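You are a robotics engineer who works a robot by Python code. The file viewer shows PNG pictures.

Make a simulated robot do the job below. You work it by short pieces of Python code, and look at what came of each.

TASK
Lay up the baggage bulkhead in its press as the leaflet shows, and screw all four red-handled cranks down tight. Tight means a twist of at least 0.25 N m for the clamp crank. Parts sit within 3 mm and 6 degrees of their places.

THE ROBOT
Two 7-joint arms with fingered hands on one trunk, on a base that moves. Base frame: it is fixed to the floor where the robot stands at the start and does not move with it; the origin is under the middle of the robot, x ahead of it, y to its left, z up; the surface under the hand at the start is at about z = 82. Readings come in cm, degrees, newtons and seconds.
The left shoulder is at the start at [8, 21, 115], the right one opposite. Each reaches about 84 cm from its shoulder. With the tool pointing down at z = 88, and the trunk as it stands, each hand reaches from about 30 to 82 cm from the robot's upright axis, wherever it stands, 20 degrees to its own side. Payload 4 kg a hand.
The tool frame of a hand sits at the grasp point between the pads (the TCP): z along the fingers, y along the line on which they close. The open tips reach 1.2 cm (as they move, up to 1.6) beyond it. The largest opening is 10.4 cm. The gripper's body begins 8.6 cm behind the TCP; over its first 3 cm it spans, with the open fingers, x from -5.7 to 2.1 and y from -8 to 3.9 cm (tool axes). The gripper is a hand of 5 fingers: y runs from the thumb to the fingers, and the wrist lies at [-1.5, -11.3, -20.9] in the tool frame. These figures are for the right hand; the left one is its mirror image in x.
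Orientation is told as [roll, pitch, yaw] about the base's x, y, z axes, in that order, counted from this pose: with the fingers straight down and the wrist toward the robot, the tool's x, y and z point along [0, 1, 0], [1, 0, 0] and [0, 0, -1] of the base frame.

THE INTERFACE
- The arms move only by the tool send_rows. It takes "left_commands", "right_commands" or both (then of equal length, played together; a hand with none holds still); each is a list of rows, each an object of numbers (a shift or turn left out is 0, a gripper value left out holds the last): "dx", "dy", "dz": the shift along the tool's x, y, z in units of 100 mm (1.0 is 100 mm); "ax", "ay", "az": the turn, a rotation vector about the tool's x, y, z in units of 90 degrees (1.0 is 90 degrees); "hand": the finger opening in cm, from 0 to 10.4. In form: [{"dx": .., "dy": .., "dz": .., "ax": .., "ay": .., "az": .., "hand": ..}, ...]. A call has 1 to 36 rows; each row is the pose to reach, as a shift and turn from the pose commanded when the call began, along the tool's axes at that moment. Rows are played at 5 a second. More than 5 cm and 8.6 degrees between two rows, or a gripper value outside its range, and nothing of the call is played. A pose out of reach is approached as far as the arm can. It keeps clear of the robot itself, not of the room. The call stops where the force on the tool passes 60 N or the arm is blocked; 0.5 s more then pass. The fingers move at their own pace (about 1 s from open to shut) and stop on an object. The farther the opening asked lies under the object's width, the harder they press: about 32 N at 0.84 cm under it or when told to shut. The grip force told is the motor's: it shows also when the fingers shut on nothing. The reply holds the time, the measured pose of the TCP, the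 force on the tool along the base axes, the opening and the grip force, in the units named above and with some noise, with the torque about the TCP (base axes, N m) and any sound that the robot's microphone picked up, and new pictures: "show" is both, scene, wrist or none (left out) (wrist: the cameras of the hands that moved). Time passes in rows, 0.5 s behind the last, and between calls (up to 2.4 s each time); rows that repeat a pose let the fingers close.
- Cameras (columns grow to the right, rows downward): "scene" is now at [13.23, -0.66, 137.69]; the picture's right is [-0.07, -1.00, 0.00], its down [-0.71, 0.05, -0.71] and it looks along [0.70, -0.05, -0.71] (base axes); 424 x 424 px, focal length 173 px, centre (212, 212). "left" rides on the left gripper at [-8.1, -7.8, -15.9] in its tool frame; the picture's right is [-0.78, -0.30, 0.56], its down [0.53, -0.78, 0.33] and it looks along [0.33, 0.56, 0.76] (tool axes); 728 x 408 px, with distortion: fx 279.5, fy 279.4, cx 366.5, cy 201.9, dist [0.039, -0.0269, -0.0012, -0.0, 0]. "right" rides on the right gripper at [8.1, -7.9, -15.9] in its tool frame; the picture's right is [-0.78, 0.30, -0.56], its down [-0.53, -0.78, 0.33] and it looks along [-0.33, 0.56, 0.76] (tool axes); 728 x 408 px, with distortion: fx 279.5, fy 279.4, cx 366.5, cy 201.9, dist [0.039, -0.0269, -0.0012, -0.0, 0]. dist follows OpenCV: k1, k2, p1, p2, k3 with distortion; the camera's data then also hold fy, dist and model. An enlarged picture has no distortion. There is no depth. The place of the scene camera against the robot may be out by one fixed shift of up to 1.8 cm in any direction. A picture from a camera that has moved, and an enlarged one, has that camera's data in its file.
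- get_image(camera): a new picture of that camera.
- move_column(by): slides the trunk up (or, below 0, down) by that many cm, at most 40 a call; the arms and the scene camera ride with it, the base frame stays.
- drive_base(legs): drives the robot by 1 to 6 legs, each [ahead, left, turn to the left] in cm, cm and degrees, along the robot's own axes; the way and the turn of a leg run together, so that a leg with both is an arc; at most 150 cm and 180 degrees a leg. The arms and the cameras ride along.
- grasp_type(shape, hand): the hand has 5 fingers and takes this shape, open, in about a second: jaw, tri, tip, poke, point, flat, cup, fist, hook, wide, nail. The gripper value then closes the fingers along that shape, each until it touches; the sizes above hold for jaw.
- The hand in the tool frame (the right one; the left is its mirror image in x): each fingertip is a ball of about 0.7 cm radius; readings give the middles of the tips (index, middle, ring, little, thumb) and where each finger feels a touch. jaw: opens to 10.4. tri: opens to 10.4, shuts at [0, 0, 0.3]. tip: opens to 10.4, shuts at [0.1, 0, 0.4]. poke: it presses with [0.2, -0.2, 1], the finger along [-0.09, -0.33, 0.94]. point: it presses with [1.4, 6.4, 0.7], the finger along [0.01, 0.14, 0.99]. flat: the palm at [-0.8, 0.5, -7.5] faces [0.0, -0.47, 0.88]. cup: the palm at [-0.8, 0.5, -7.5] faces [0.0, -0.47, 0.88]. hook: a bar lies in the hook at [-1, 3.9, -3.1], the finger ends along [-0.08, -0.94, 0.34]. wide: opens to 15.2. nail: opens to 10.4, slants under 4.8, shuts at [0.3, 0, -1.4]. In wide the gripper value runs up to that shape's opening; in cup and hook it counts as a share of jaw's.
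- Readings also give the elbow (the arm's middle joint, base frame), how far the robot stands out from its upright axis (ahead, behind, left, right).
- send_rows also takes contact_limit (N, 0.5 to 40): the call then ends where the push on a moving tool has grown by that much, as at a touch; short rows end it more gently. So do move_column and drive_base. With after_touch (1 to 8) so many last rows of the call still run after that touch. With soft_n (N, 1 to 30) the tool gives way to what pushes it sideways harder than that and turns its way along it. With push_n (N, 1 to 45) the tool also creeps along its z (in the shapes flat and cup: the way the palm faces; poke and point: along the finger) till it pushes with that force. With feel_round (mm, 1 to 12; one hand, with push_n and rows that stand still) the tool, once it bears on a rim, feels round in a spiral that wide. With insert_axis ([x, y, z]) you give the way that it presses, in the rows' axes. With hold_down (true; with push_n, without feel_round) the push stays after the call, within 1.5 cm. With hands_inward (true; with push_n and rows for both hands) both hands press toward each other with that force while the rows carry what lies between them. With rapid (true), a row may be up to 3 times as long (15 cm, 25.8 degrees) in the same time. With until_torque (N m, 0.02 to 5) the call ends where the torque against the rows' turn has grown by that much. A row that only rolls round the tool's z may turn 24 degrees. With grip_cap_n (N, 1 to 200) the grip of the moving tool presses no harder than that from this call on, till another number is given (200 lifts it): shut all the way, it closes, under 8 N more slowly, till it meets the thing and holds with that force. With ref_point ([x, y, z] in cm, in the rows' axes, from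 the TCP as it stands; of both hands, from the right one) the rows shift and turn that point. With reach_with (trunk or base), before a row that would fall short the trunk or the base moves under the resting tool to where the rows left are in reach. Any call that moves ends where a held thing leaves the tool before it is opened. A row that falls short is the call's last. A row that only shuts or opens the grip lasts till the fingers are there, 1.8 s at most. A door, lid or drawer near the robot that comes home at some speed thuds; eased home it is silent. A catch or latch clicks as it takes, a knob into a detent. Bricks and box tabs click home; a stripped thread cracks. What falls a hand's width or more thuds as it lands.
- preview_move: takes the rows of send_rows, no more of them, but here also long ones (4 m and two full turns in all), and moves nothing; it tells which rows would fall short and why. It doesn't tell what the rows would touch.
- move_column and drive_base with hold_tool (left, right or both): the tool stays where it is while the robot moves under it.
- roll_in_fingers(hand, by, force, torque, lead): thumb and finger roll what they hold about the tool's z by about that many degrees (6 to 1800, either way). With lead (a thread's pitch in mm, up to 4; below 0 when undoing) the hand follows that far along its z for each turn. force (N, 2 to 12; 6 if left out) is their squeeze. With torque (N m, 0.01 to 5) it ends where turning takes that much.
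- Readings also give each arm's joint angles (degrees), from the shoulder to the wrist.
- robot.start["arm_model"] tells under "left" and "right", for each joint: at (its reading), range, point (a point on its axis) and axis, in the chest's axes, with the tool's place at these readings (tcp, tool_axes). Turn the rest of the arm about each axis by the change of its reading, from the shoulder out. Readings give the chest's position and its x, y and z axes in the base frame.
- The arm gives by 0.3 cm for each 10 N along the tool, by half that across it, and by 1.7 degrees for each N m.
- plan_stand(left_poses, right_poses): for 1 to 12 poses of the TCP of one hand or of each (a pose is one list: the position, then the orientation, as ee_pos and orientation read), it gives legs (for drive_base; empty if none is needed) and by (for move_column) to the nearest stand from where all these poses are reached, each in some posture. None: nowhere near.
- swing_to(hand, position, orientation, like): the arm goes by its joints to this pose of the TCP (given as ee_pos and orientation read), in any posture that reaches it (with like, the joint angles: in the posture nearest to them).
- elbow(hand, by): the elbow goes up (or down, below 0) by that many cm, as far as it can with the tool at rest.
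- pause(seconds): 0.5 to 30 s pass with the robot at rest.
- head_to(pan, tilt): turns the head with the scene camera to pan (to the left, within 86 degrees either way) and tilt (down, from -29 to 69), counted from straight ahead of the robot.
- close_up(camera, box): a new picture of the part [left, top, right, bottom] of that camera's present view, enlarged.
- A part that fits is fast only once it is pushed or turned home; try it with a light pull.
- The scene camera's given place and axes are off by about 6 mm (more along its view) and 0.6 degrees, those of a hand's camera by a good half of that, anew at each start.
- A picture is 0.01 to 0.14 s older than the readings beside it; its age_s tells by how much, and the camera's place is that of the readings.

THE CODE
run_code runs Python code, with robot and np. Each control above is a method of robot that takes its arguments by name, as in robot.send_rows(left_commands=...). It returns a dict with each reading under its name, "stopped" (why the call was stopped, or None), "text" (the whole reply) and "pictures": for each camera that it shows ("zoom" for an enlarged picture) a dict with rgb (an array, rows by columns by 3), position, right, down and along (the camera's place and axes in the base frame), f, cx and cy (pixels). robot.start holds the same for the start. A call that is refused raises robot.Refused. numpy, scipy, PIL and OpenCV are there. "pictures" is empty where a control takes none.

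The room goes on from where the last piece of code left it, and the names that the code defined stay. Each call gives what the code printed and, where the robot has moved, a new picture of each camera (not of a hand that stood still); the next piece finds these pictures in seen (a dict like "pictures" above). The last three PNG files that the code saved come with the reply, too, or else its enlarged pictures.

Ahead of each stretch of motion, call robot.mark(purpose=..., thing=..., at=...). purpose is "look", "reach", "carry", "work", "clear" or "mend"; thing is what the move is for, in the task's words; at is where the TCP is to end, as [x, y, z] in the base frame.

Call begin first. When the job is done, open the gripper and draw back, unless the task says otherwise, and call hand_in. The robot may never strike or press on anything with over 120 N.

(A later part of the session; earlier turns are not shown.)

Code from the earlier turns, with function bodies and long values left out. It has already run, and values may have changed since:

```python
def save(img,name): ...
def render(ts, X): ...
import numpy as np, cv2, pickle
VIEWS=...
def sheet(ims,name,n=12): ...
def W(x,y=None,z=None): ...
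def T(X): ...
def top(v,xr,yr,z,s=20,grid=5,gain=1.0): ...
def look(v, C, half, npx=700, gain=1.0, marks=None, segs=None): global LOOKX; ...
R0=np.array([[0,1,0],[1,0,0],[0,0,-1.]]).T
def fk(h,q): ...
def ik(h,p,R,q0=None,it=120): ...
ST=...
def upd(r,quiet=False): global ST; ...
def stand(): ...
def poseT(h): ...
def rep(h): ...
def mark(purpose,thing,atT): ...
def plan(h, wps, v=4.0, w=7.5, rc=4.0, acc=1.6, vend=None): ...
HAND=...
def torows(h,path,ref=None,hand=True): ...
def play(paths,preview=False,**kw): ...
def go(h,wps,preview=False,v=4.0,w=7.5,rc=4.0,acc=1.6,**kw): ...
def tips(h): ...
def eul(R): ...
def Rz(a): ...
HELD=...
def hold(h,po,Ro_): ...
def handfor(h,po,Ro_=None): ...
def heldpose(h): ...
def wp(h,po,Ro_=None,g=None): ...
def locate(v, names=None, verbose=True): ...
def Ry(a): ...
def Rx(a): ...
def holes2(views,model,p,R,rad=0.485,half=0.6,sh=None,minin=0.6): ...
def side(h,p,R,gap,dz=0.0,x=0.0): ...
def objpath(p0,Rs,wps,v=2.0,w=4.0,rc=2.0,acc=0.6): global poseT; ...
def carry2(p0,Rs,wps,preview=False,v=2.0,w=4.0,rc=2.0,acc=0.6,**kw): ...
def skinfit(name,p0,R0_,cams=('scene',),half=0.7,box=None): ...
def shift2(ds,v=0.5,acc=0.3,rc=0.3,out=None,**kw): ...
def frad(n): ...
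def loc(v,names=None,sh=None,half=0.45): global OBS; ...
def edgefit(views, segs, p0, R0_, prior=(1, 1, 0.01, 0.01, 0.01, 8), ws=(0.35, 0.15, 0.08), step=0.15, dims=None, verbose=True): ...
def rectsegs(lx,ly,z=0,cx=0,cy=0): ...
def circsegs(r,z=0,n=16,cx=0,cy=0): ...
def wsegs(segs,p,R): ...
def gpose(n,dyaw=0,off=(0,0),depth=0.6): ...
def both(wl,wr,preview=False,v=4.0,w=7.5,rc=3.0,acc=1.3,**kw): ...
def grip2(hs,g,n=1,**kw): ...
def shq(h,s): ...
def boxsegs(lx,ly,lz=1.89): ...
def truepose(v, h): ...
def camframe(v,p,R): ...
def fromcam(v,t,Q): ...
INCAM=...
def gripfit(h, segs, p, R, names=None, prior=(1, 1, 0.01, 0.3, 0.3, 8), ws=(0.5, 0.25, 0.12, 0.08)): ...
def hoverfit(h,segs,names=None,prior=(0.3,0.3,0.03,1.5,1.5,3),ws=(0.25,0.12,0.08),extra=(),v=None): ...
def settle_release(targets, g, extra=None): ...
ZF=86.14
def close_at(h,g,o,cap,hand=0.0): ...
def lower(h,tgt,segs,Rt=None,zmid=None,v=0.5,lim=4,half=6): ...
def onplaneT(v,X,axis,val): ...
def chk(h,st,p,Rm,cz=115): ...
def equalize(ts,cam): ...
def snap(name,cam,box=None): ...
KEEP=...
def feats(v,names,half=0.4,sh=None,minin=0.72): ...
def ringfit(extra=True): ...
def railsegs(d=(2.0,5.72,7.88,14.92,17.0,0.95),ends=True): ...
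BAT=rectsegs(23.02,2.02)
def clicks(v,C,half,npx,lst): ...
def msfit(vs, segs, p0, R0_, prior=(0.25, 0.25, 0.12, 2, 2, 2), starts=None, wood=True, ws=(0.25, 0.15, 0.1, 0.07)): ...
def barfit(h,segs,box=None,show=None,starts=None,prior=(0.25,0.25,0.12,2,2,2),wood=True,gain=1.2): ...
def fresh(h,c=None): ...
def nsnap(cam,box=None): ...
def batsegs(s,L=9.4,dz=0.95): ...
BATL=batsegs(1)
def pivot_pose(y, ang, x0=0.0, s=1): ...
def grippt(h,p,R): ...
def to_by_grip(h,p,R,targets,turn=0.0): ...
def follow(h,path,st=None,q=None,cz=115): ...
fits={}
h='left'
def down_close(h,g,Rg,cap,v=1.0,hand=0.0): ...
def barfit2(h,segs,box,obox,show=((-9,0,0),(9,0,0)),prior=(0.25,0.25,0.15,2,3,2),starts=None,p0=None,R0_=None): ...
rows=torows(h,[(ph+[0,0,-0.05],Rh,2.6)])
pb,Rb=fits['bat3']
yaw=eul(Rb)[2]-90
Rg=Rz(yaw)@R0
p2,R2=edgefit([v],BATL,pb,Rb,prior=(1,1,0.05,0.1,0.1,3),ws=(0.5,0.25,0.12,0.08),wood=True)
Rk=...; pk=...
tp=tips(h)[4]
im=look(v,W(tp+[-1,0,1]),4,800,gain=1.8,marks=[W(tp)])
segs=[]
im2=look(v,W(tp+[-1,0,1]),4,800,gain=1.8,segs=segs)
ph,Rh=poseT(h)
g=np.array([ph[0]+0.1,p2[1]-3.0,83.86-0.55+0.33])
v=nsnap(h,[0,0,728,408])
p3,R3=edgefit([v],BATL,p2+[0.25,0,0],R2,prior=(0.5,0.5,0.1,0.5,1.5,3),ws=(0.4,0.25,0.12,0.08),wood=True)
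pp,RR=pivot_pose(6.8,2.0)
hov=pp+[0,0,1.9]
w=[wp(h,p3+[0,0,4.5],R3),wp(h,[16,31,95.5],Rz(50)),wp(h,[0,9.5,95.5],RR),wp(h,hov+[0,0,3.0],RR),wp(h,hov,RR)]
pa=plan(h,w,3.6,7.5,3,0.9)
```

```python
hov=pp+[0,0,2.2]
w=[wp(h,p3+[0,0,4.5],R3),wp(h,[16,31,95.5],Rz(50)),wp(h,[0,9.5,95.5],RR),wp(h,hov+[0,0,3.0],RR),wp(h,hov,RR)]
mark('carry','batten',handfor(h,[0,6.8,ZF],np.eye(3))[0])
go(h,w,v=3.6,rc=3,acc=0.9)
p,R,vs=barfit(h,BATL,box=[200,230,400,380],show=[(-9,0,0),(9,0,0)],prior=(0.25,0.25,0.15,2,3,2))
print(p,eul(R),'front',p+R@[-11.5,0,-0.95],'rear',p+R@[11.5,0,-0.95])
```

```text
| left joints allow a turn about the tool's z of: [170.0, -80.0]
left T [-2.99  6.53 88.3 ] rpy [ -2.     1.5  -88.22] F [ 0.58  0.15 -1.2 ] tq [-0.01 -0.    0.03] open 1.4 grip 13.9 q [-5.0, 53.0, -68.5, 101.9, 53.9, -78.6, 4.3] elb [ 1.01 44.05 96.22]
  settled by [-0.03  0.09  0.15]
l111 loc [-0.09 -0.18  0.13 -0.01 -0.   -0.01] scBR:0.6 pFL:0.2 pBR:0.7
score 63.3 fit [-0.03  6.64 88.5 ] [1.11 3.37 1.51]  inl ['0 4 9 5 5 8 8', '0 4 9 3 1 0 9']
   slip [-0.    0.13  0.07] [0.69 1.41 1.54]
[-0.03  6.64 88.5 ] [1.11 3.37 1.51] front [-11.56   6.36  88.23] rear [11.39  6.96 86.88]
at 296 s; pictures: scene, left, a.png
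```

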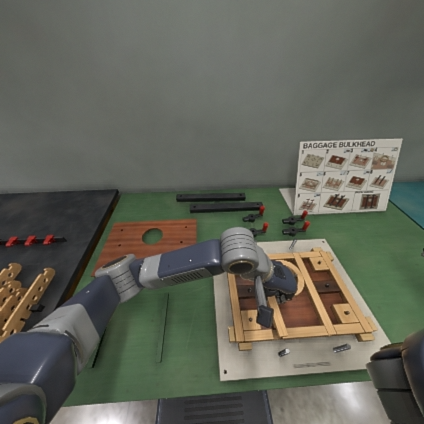

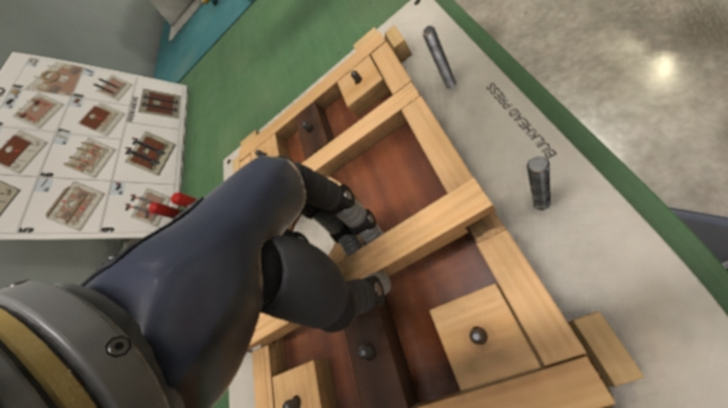

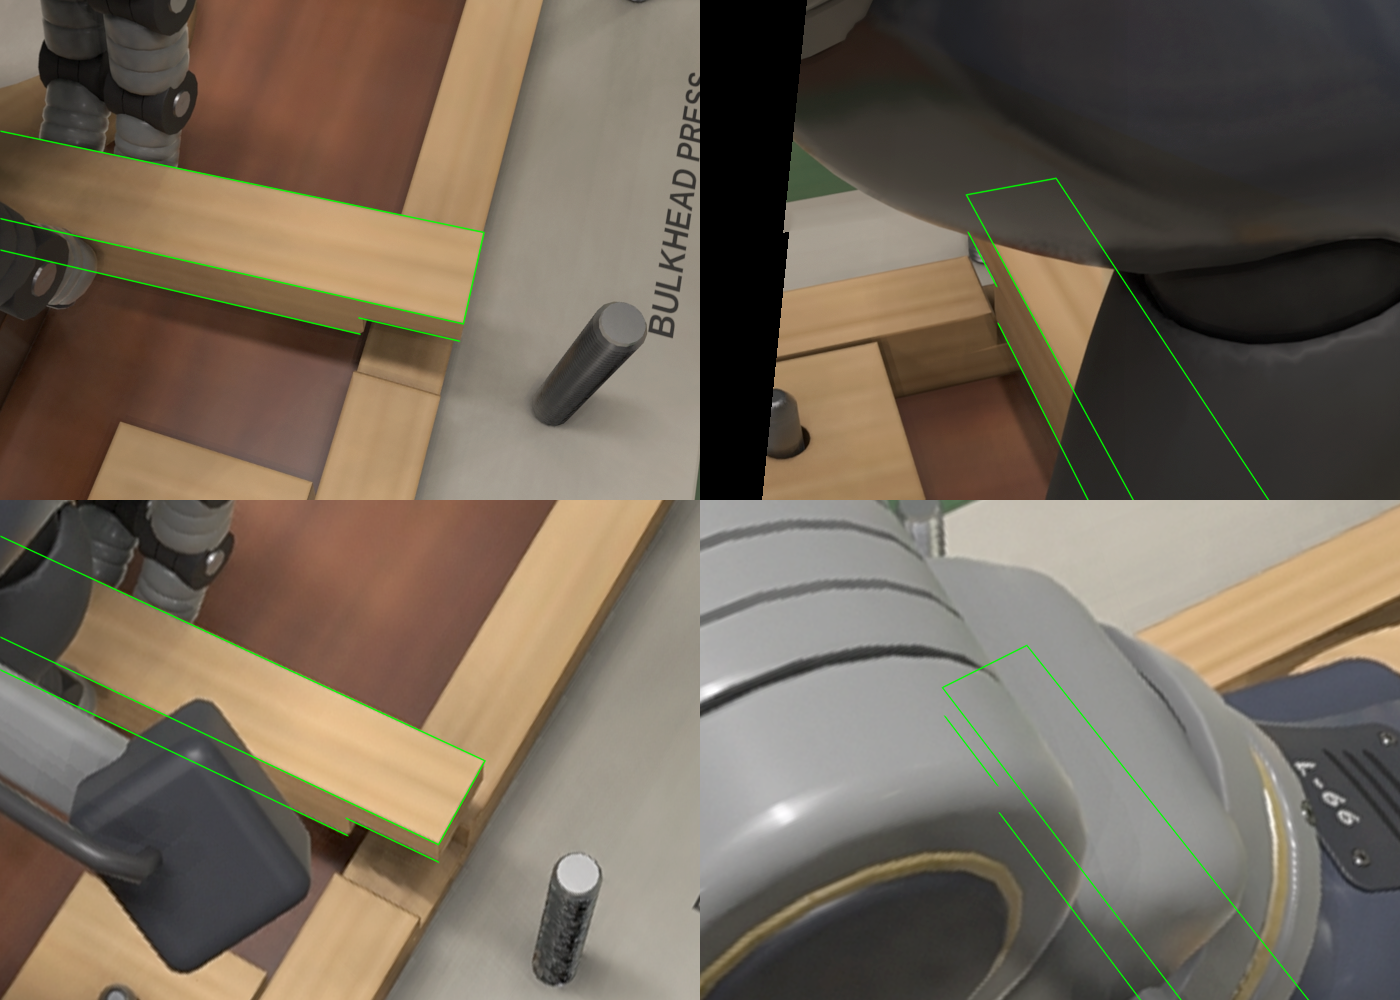

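```python
pp,RR=pivot_pose(6.8,3.4,-0.02)
w=[wp(h,pp+[0,0,1.35],RR),wp(h,pp+[0,0,0.3],RR)]
go(h,w,v=0.45,acc=0.25,rc=0.3,contact_limit=3)
p,R,vs=barfit(h,BATL,box=[200,230,400,380],show=[(-9,0,0),(9,0,0)],prior=(0.25,0.25,0.15,2,3,2))
print(p,eul(R),'front',p+R@[-11.5,0,0],'rear',p+R@[11.5,0,0])
```

```text
| left joints allow a turn about the tool's z of: [170.0, -80.0]
left T [-2.92  6.71 86.97] rpy [ -1.8    0.4  -89.62] F [ 0.24  0.27 -0.5 ] tq [-0.03 -0.02 -0.02] open 1.4 grip 13.9 q [-2.5, 51.0, -70.8, 102.0, 53.5, -75.5, 1.0] elb [ 0.57 45.29 95.54]
  settled by [0.17 0.11 0.22]
l113 loc [ 0.05 -0.17  0.15 -0.04 -0.11  0.02] scBR:0.8 pML:2.1 pFL:1.0 pBR:0.9 pFR:0.4 qF:17.4 sFR:0.4
score 64.0 fit [ 0.11  6.83 87.16] [0.04 2.6  0.21]  inl ['0 4 9 5 5 3 9', '0 3 9 3 3 0 9']
   slip [-0.    0.01  0.02] [ 0.22 -0.41  0.16]
[ 0.11  6.83 87.16] [0.04 2.6  0.21] front [-11.38   6.78  87.68] rear [11.59  6.87 86.64]
at 297 s; pictures: scene, left, a.png
```

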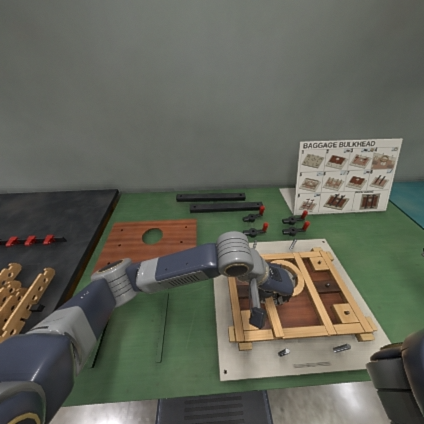

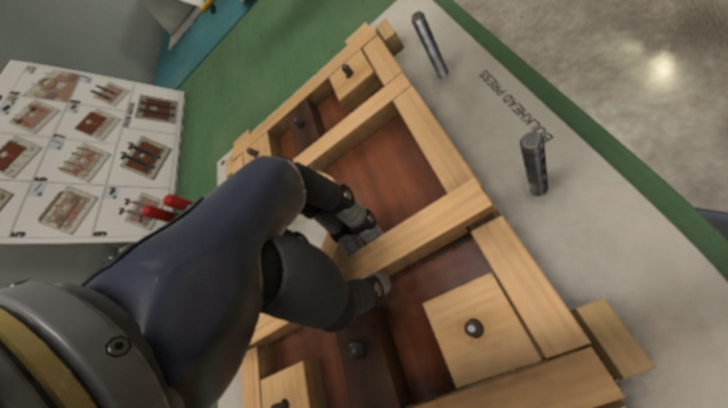

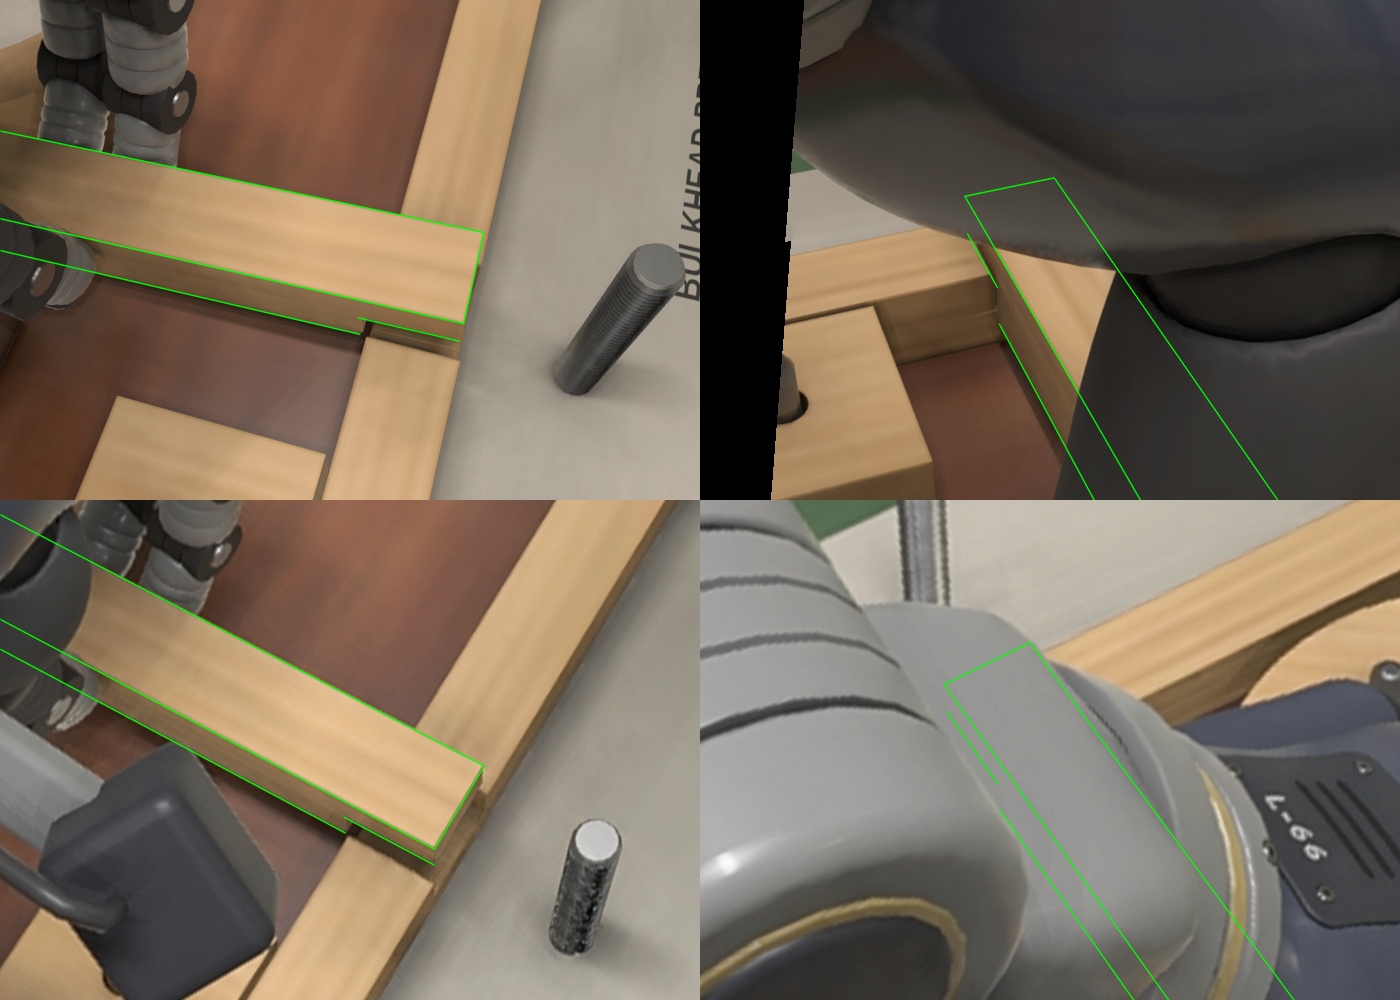

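```python
w=to_by_grip(h,p,R,[pivot_pose(6.8,2.4,-0.02),pivot_pose(6.8,1.2,-0.03),pivot_pose(6.8,0.0,-0.02)],turn=0.7)
r=go(h,w,v=0.45,acc=0.25,rc=0.3,contact_limit=4)
p,R,vs=barfit2(h,BAT,[200,230,400,380],None,p0=np.array([0,6.8,ZF+0.1]),R0_=Ry(0.4),prior=(0.25,0.25,0.25,1,2,1),starts=[(0,0,0),(0,1.5,0)])
```

```text
| left joints allow a turn about the tool's z of: [170.0, -80.0]
left T [-3.11  6.55 85.88] rpy [  0.1    0.3  -89.52] F [ 0.1   0.02 -1.3 ] tq [-0.01  0.02 -0.02] open 1.38 grip 13.9 q [-2.0, 49.3, -72.8, 102.5, 50.2, -74.3, 1.0] elb [ 0.14 45.6  95.01]
  settled by [0.15 0.26 0.12]
l115 loc [-0.02 -0.17  0.11 -0.01 -0.18 -0.09] pML:3.0 pFL:0.8 pBR:1.2 pFR:1.0 qF:7.7 sBR:0.3 sFL:1.0
score 45.9 fit [-0.07  6.83 86.16] [-0.43  0.6   0.02]  inl ['0 4 9 5', '4 4 9 3']
   slip [ 0.   -0.    0.04] [-0.53 -0.39 -0.2 ]
[-0.07  6.83 86.16] [-0.43  0.6   0.02] front [-11.57   6.83  86.28] rear [11.43  6.84 86.04]
at 298 s; pictures: scene, left, a.png
```

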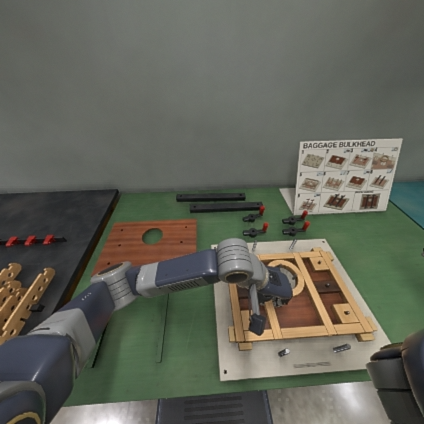

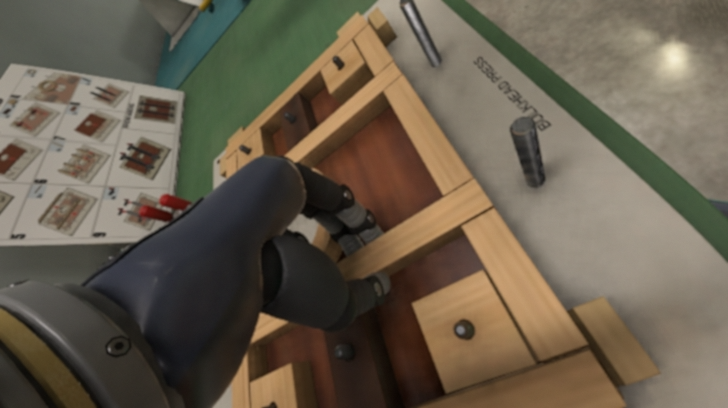

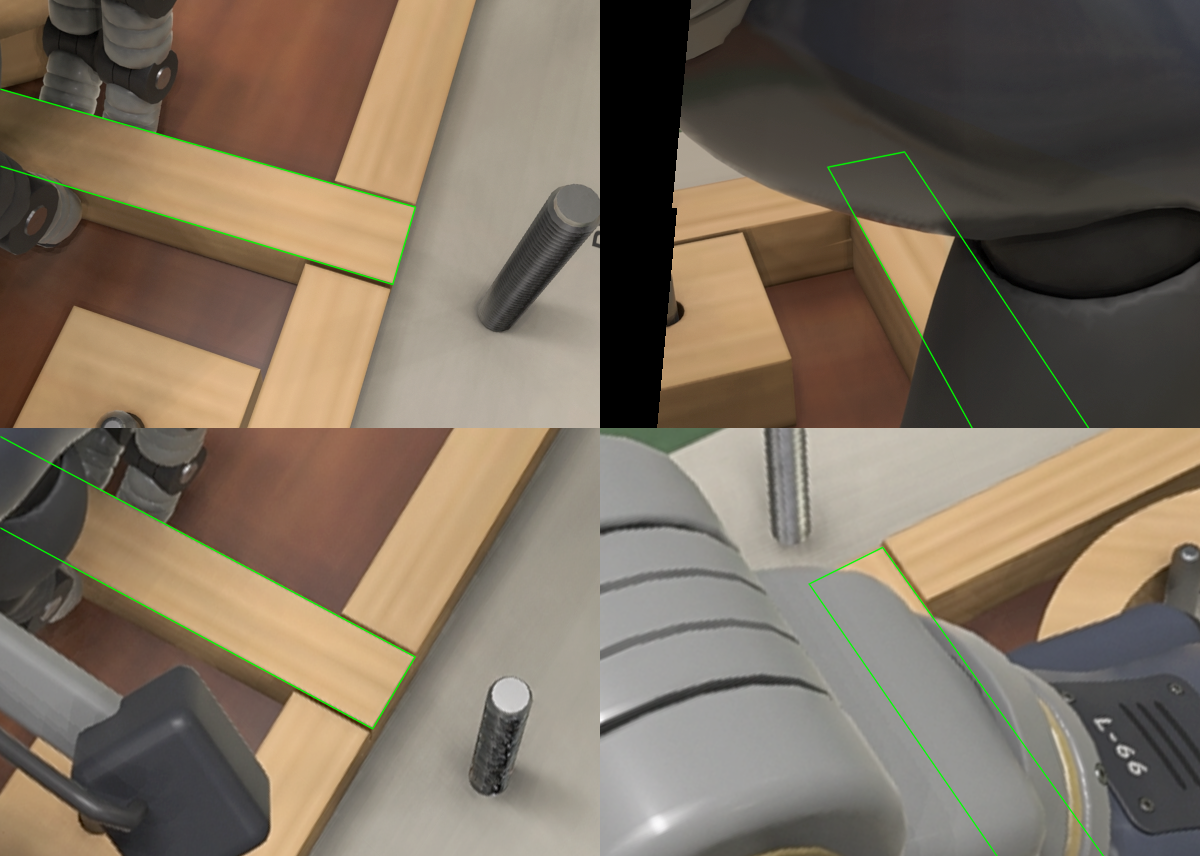

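```python
KEEP|={'r93','r95','l97'}
sv=nsnap('scene'); locate(sv,verbose=None); KEEP.add(sv.name); sL=sv
segs=[(W(-15,y,z),W(50,y,z)) for y,z in [(63.5,82.0)]]
ims=[look(sv,W(15,64,84),(16,12),800,gain=1.8,segs=segs),look(VIEWS['r95'],W(15,64,84),(24,18),800,gain=1.8,segs=segs),look(VIEWS['l97'],W(30,64,84),(14,10.5),800,gain=2.0,segs=segs)]
sheet(ims,'a.png',2)
for k in ('r95','l97'): print(k,T(VIEWS[k].pose()[0]))
print(T(sv.pose()[0]))
```

```text
r95 [-13.39   8.13 100.3 ]
l97 [ 25.21  39.01 110.52]
[-18.38  23.03 137.5 ]
at 298 s; pictures: a.png
```

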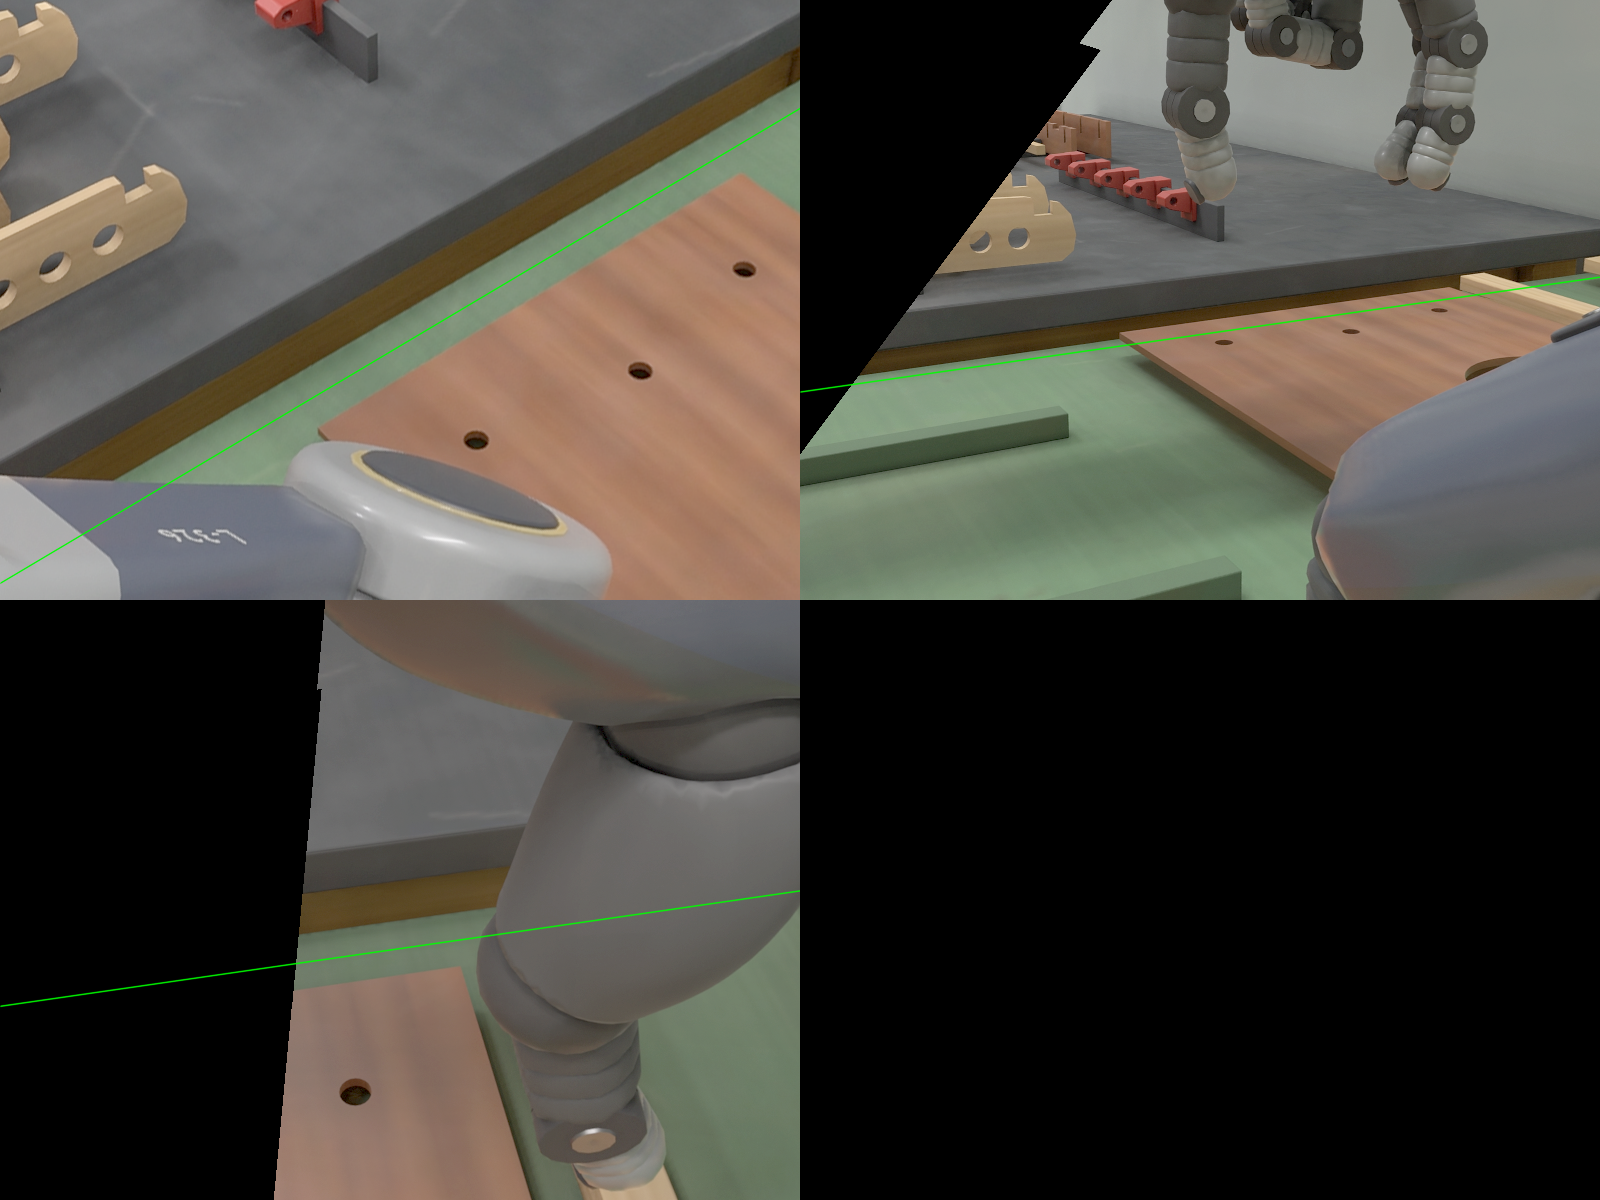

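```python
def plane_of(v,C,half,pts):
    look(v,W(C),half,800); c=T(v.pose()[0]); a,b=[T(LOOKX(*q))-c for q in pts]; n=np.cross(a,b); n/=np.linalg.norm(n); return n,n@c
PL=[plane_of(sv,(15,64,84),(16,12),[(100,407),(700,67)]),plane_of(VIEWS['r95'],(15,64,84),(24,18),[(300,290),(600,252)]),plane_of(VIEWS['l97'],(30,64,84),(14,10.5),[(320,252),(520,224)])]
for x in (10,20,30):
    A=np.array([n[1:] for n,d in PL]); b=np.array([d-n[0]*x for n,d in PL]); s=np.linalg.lstsq(A,b,rcond=None)[0]; print(x,s,A@s-b)
n,d=plane_of(sv,(15,64,84),(16,12),[(150,462),(790,86)])
print('green edge y',[(d-n[0]*x-n[2]*82.0)/n[1] for x in (10,20,30)])
segs=[(W(-15,s[0],s[1]),W(50,s[0],s[1]))]
ims=[look(sv,W(15,64,84),(16,12),800,gain=1.8,segs=segs),look(VIEWS['r95'],W(15,64,84),(24,18),800,gain=1.8,segs=segs)]
sheet(ims,'a.png',2)
```

```text
10 [66.05 84.74] [ 0.08  0.02 -0.1 ]
20 [66.06 84.83] [ 0.06  0.02 -0.08]
30 [66.07 84.91] [ 0.05  0.01 -0.06]
green edge y [np.float64(64.80347843774977), np.float64(64.82852880834044), np.float64(64.85357917893107)]
at 298 s; pictures: a.png
```

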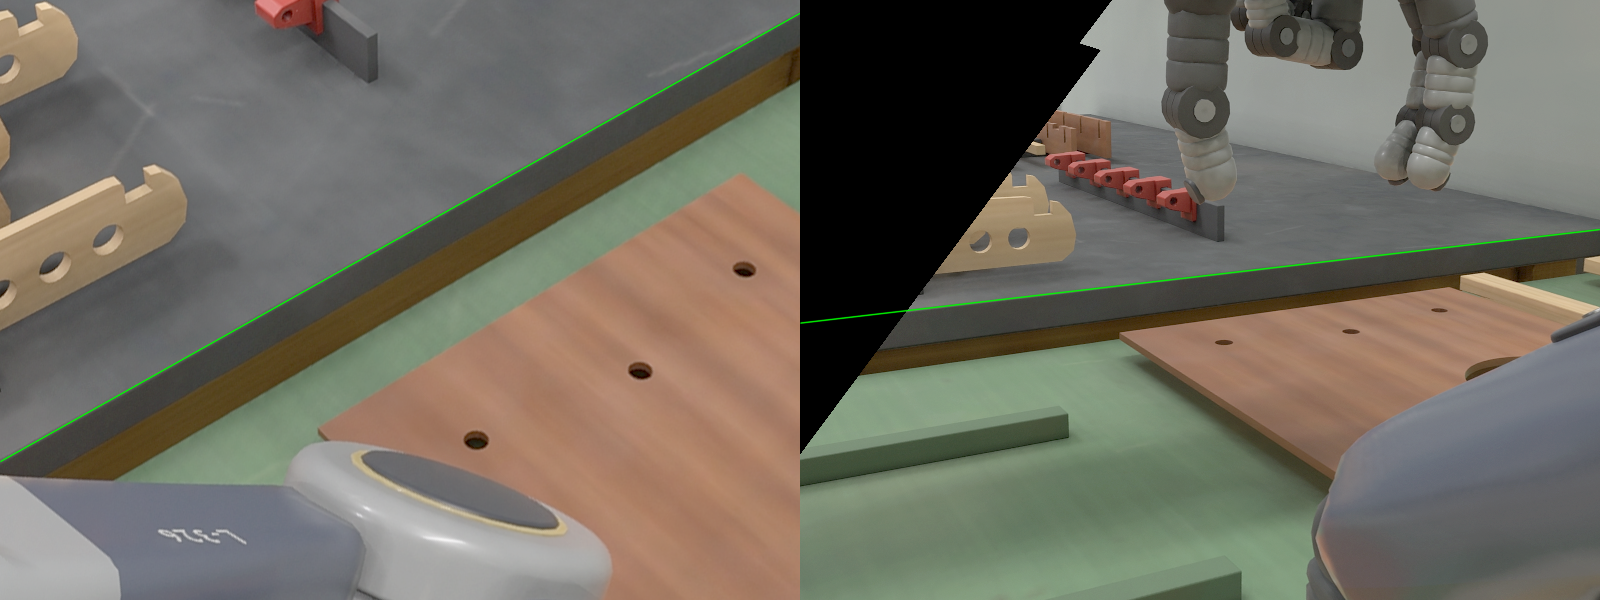

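```python
pB=np.array([20.03,44.0,83.6]); RB=np.eye(3)
def side2(h,p,R,gap,zc,roll,x=-0.25):
    # zc: height of ball centres below skin top
    s=1 if h=='left' else -1
    Rh=R@Rx(-roll*s)@R0
    return p+R@np.array([x,s*(17+0.65+gap),-zc])-Rh@np.array([0,0,0.3]),Rh
gl,Rl=side2('left',pB,RB,0.6,0.8,8); gr,Rr=side2('right',pB,RB,0.6,0.8,10)
print(gl,gr)
ph,Rh=poseT('left'); HAND['left']=2.6
wl=[(ph+[0,0,8],None,None),(np.array([12,45,95.]),Rz(-20)@R0,7.0),(gl+[0,0,6],Rl,10.4)]
wr=[(np.array([10,5,98.]),R0,7),(gr+[0,0,11],Rr,10.4),(gr+[0,0,6],Rr,10.4)]
PL_=plan('left',wl,4,7.5,3,1.0); PR_=plan('right',wr,4,7.5,3,1.0)
ql=follow('left',PL_+[(gl,Rl,None)]); qr=follow('right',PR_+[(gr,Rr,None)])
print(len(PL_),len(PR_))
play({'left':PL_,'right':PR_},preview=True)
HAND['left']=0.0
save(top(sL,(-25,40),(60,100),85,s=14,grid=5,gain=1.5),'a.png')
```

```text
[19.78 62.29 83.1 ] [19.78 25.7  83.1 ]
left worst 0.01 q [ 70.  38. -51.  89.  46. -77.  -9.] elb [-18.23  61.45  90.71] wrist [  8.43  66.68 103.61] min elbow z 90.7
right worst 0.01 q [ 16.  44. -70.  94.  15. -81.  63.] elb [-3.53 -5.01 93.12] wrist [  8.42  20.58 103.44] min elbow z 90.0
23 23
23 rows: every row is in reach
left fingertips at the last pose, as now bent (base frame): [[113.8, 56.5, 88.6], [114.2, 58.2, 88.3], [113.2, 61.1, 94.9], [113.5, 62.4, 95.3], [111.1, 58.0, 88.6]]
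right fingertips at the last pose, as now bent (base frame): [[106.0, 23.0, 88.8], [105.5, 21.3, 88.5], [102.3, 19.4, 94.0], [101.9, 18.1, 94.5], [101.8, 23.1, 88.7]]
at 298 s; pictures: scene, a.png
```

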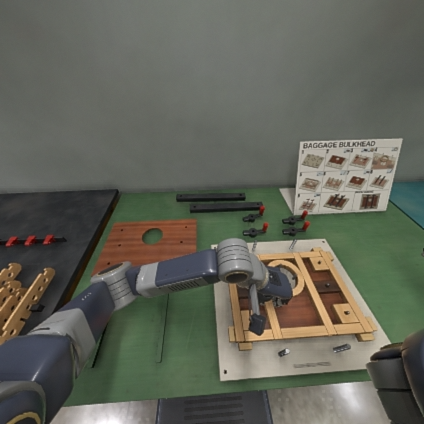

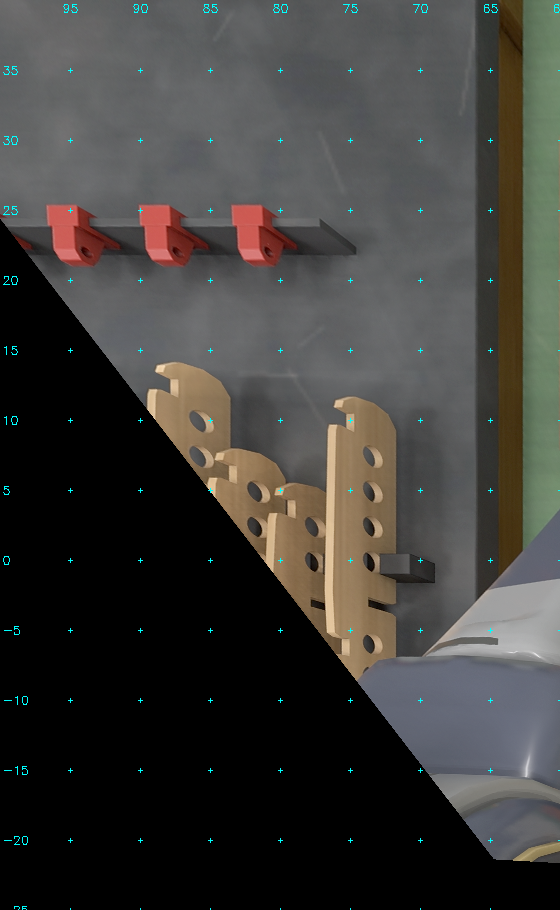

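```python
def followv(h,path,st,cz,q=None,every=3):
    q=ST[h+'_joint angles'] if q is None else q; o=np.array([st[0]+0.35,st[1],cz]); out=[]; worst=0
    for i,(p,R,_) in enumerate(path):
        q,e=ik(h,p-o,R,q); worst=max(worst,e)
        if i%every==0 or i==len(path)-1: out.append(np.round(fk(h,q)[2][3]+o).astype(int).tolist())
    print(h,'worst %.2f'%worst,np.round(q),out); return q
def planfrom(h,p0,R0_,wps,*a,**k):
    global poseT
    keep=poseT; poseT=lambda hh:(p0,R0_)
    try: return plan(h,wps,*a,**k)
    finally: poseT=keep
st=stand()[:2]
for up in (10,14):
    print('up',up)
    pl0,Rl0=poseT('left'); pr0,Rr0=poseT('right')
    wl=[(np.array([12,45,96.]),Rz(-20)@R0,7.0),(gl+[0,0,6],Rl,10.4),(gl,Rl,10.4)]
    wr=[(gr+[-2,-5,14],Rr,10.4),(gr+[0,0,6],Rr,10.4),(gr,Rr,10.4)]
    ql=followv('left',planfrom('left',pl0+[0,0,up],Rl0,wl),st,115+up)
    qr=followv('right',planfrom('right',pr0+[0,0,up],Rr0,wr),st,115+up)
    for S2 in [(-31,0),(-40,0)]:
        d2=np.r_[np.array(S2)-st,0]
        for h,g_,R_,q_ in (('left',gl,Rl,ql),('right',gr,Rr,qr)):
            followv(h,planfrom(h,g_+d2+[0,0,10],R_,[(g_-pB+[0,0,94],None,None),(g_-pB+[0,0,86.6],None,None)]),S2,115+up,q_,every=4)
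```

```text
up 10
left worst 0.01 [ 78.  35. -67.  79.  49. -59. -14.] [[-1, 46, 105], [-6, 54, 102], [-14, 59, 100], [-20, 61, 100], [-22, 61, 100], [-21, 63, 101], [-21, 61, 100], [-21, 61, 100]]
right worst 0.02 [ 14.  29. -65.  84.   2. -66.  57.] [[-25, -16, 101], [-24, -13, 99], [-22, -9, 97], [-20, -7, 97], [-15, -8, 98], [-8, -5, 100], [-8, -3, 99], [-10, -3, 98]]
left worst 0.01 [ 76. -48. -33. 130.  11. -71. -56.] [[-20, 41, 103], [-27, 32, 97], [-28, 0, 104], [-30, -1, 106]]
right worst 0.02 [ 54. -38. -23. 130.  16. -70. -38.] [[-7, -26, 100], [-22, -25, 95], [-34, -7, 100], [-35, -5, 103]]
left worst 0.02 [ 107.   28. -122.  118.   15.  -64.   27.] [[-29, 41, 103], [-33, 34, 98], [-38, 34, 98], [-38, 35, 99]]
right worst 0.02 [ 72. -21. -52. 117.   7. -74. -23.] [[-16, -27, 100], [-29, -27, 96], [-37, -11, 97], [-37, -10, 97]]
up 14
left worst 0.01 [ 79.  36. -74.  73.  52. -51. -16.] [[-1, 47, 109], [-7, 54, 105], [-16, 59, 103], [-22, 60, 103], [-24, 61, 104], [-22, 63, 105], [-21, 62, 105], [-21, 62, 104]]
right worst 0.02 [ 14.  27. -65.  78.  -1. -59.  59.] [[-25, -16, 105], [-24, -12, 103], [-23, -7, 101], [-22, -4, 100], [-19, -5, 100], [-12, -6, 102], [-10, -3, 103], [-11, -3, 102], [-11, -2, 102]]
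left worst 0.59 [ 107.   53. -147.  123.   -0.  -48.   60.] [[-22, 41, 106], [-30, 37, 104], [-32, 45, 113], [-31, 44, 112]]
right worst 0.01 [ 48. -37. -18. 122.  19. -61. -38.] [[-9, -27, 103], [-28, -17, 100], [-36, -8, 105], [-37, -7, 106]]
left worst 0.02 [ 107.   31. -127.  112.   13.  -55.   32.] [[-30, 41, 106], [-35, 33, 102], [-38, 36, 104], [-38, 36, 104]]
right worst 0.01 [ 67. -22. -45. 111.  10. -66. -26.] [[-18, -27, 103], [-33, -23, 99], [-38, -11, 101], [-38, -10, 102]]
at 298 s; pictures: none, as the robot has not moved
```

```python
h='left'; ph,Rh=poseT(h)
mark('clear','batten',ph+[0,0,10])
upd(robot.send_rows(left_commands=torows(h,[(ph+[0,0,-0.08],Rh,2.6)]))); HAND[h]=2.6; rep(h)
upd(robot.move_column(by=10)); print(ST['chest position']); rep('left'); rep('right')
wl=[(np.array([12,45,96.]),Rz(-20)@R0,7.0),(gl+[0,0,5.5],Rl,10.4)]
wr=[(gr+[-3,-7,14],Rr,9),(gr+[0,0,5.5],Rr,10.4)]
PL_=plan('left',wl,4,7.5,4,1.0); PR_=plan('right',wr,4,7.5,4,1.0); print(len(PL_),len(PR_))
r=play({'left':PL_,'right':PR_},preview=True)
```

```text
left T [-2.93  6.75 85.73] rpy [  0.1    0.3  -89.52] F [-0.1  -0.44 -0.1 ] tq [ 0.01  0.   -0.01] open 2.47 grip 0.0 q [-1.9, 49.2, -72.9, 102.5, 50.1, -74.2, 0.9] elb [ 0.24 45.58 94.76]
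[54.7, 32.39, 124.66]
left T [-2.94  6.74 95.73] rpy [  0.1    0.3  -89.52] F [-0.34  0.12 -0.2 ] tq [-0.02 -0.    0.02] open 2.47 grip 0.1 q [-1.9, 49.6, -72.9, 102.6, 50.4, -74.2, 1.1] elb [  0.1   45.66 104.97]
right T [  0.41 -35.   106.41] rpy [  0.5   -9.7  -20.02] F [0.78 0.19 0.3 ] tq [-0.    0.04  0.  ] open 2.48 grip 0.0 q [95.6, 43.2, -25.3, 101.3, 52.4, -97.5, -23.1] elb [-25.33 -16.32 101.66]
21 23
23 rows: every row is in reach
left fingertips at the last pose, as now bent (base frame): [[114.5, 56.4, 88.1], [114.9, 58.1, 87.9], [112.9, 61.1, 93.5], [113.1, 62.3, 94.0], [110.7, 58.3, 88.1]]
right fingertips at the last pose, as now bent (base frame): [[105.7, 23.0, 88.4], [105.3, 21.3, 88.1], [102.0, 19.4, 93.6], [101.6, 18.2, 94.1], [101.5, 23.1, 88.3]]
at 301 s; pictures: scene, right, left
```

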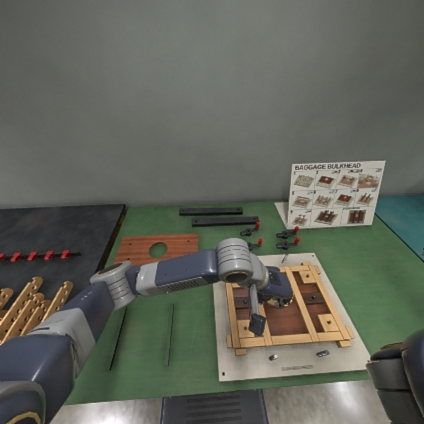

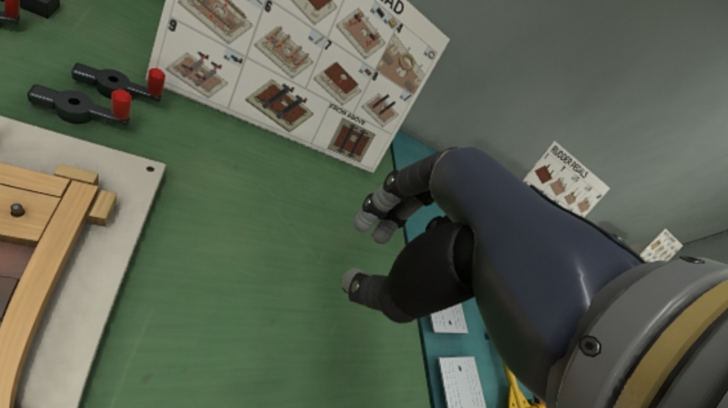

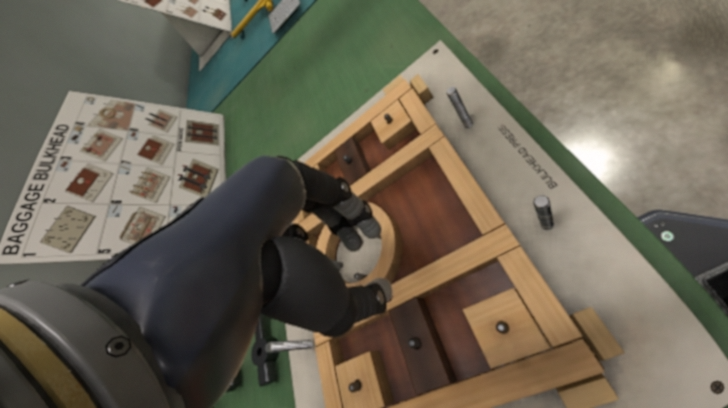

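```python
vl=nsnap('left',[0,0,728,408]); loc(vl)
segs=[]
for y in (-16,-6.8,6.8,16): segs+=wsegs(BAT,np.array([0,y,ZF]),np.eye(3))
im=top(vl,(-17,17),(-21,21),ZF,s=26,grid=0,gain=1.3); save(im,'a.png')
vr=nsnap('right',[120,0,480,200])
# leaflet plane
u=np.linspace(-14.5,-59,1500); t=np.linspace(1.03,-0.02,1050)
X=np.stack([32.4+14.6*t[:,None]+0*u[None],u[None]+0*t[:,None],82+26.5*t[:,None]+0*u[None]],-1)
save(render(vr.ts(),W(X)),'b.png')
```

```text
settled by [0.05 0.08 0.1 ]
l118 loc [ 0.06 -0.19  0.12  0.01 -0.04 -0.04] scFL:0.4 scFR:0.3 ck1:0.3 pML:0.7 pFL:0.1 pMR:1.5 pFR:0.4 qL:1.0 sBL:0.4 sFL:1.3 sFR:0.3
  settled by [ 0.08  0.   -0.03]
at 301 s; pictures: a.png, b.png
```

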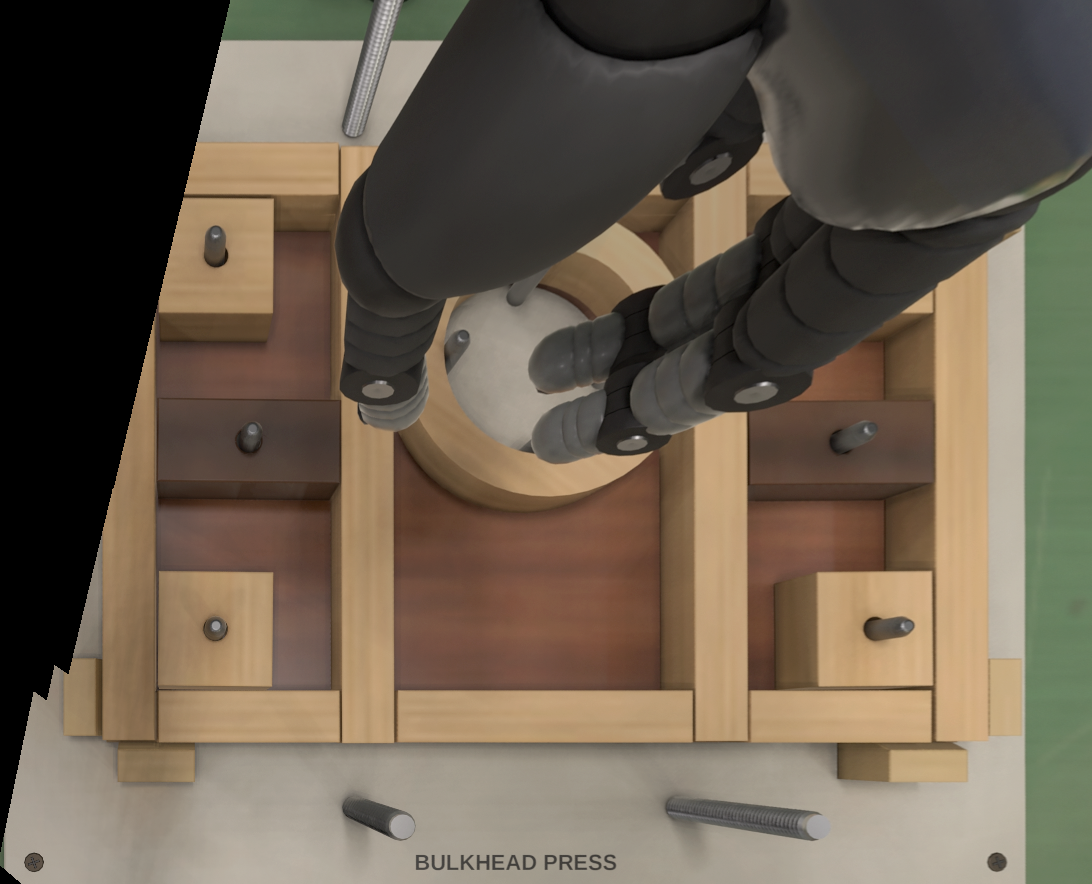

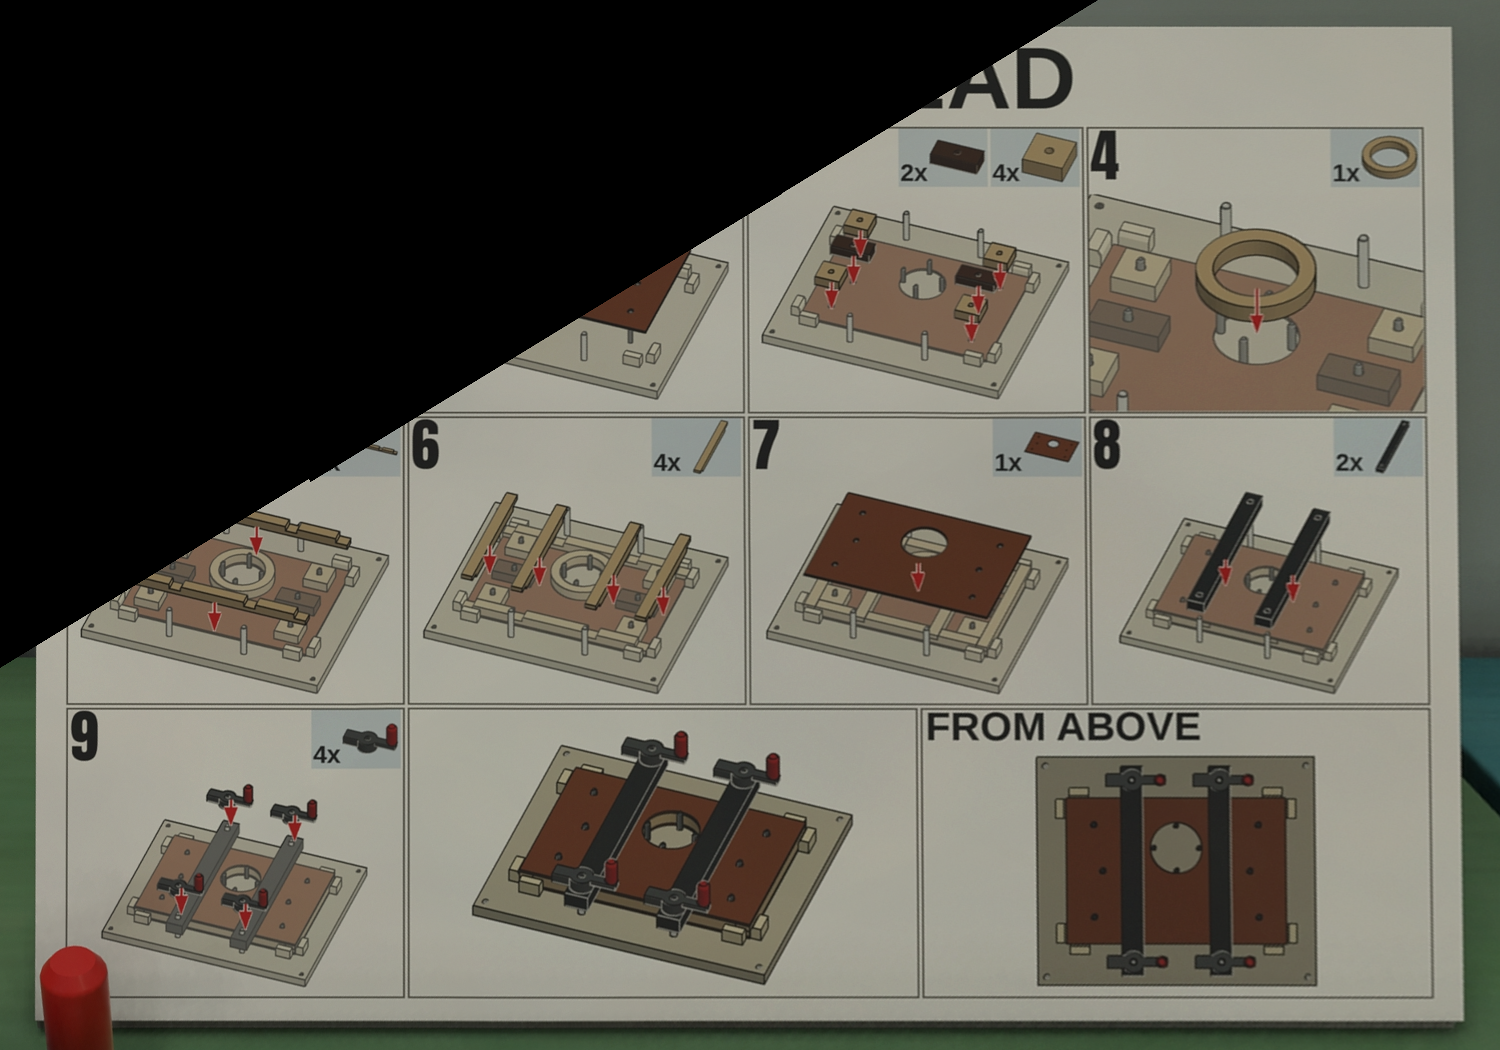

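```python
PL_=plan('left',wl,4,7.5,4,1.0); PR_=plan('right',wr,4,7.5,4,1.0)
mark('reach','top skin',gr)
play({'left':PL_,'right':PR_})
shq('left','tip'); shq('right','tip')
for h in ('left','right'): print(ST[h+'_fingertips'])
vl=nsnap('left',[0,0,728,408]); loc(vl); vr=nsnap('right',[0,0,728,408]); loc(vr)
sv=nsnap('scene',[60,190,400,400]); locate(sv,verbose=None)
for h,v in (('left',vl),('right',vr)):
    print(h,poseT(h)[0],truepose(v,h)[0]); print(tips(h))
sheet([look(vl,W(20,63,85),(11,8),700,gain=1.6),look(vr,W(20,26,85),(11,8),700,gain=1.6),look(vr,W(20,63,86),(11,8),700,gain=1.6),look(vl,W(20,26,86),(11,8),700,gain=1.6)],'a.png',2)
```

```text
| left joints allow a turn about the tool's z of: [120.0, -110.0] / right joints allow a turn about the tool's z of: [140.0, -200.0]
left T [19.85 62.09 88.35] rpy [-8.1   0.1  -0.12] F [-0.22 -0.36 -0.4 ] tq [ 0.02 -0.04  0.03] open 10.31 grip 0.0 q [78.8, 39.3, -66.4, 86.7, 49.7, -66.6, -8.3] elb [-20.65  62.99 101.  ]
right T [19.68 25.65 88.73] rpy [ 9.9   0.   -0.22] F [-0.34  0.53  0.1 ] tq [0.05 0.01 0.02] open 10.16 grip 0.0 q [13.1, 32.2, -61.4, 92.1, 4.9, -76.9, 55.8] elb [-8.08 -2.65 98.8 ]
[[-0.11, 5.86, 0.2], [0.78, -0.28, -4.73], [2.47, -0.71, -5.55], [3.64, -0.86, -6.26], [-0.04, -5.88, 0.16]]
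[[0.07, 5.76, 0.25], [-0.91, -0.26, -4.21], [-2.51, -0.59, -5.5], [-3.68, -0.88, -6.19], [-0.01, -5.95, 0.18]]
  settled by [0.1  0.09 0.03]
l120 loc [ 0.11  0.15 -0.09  0.02 -0.04 -0.04] B3:0.1 B4:0.3 B5:0.1 B6:0.3
  settled by [0.04 0.16 0.17]
r121 loc [-0.11  0.13  0.04  0.02 -0.06  0.07] B1:0.2 B2:0.3 B3:0.2 B6:0.2 br1a:0.3 br2a:0.2 br2b:0.2
left [19.95 62.17 88.38] [19.74 62.13 88.34]
[[25.81 62.   88.18]
 [19.69 63.61 92.95]
 [19.27 65.4  93.53]
 [19.12 66.66 94.07]
 [14.07 62.14 88.24]]
right [19.72 25.82 88.9 ] [19.61 25.82 88.77]
[[25.48 25.93 88.66]
 [19.46 24.2  92.89]
 [19.14 22.4  93.88]
 [18.85 21.13 94.36]
 [13.77 25.84 88.72]]
at 321 s; pictures: scene, right, left, a.png
```

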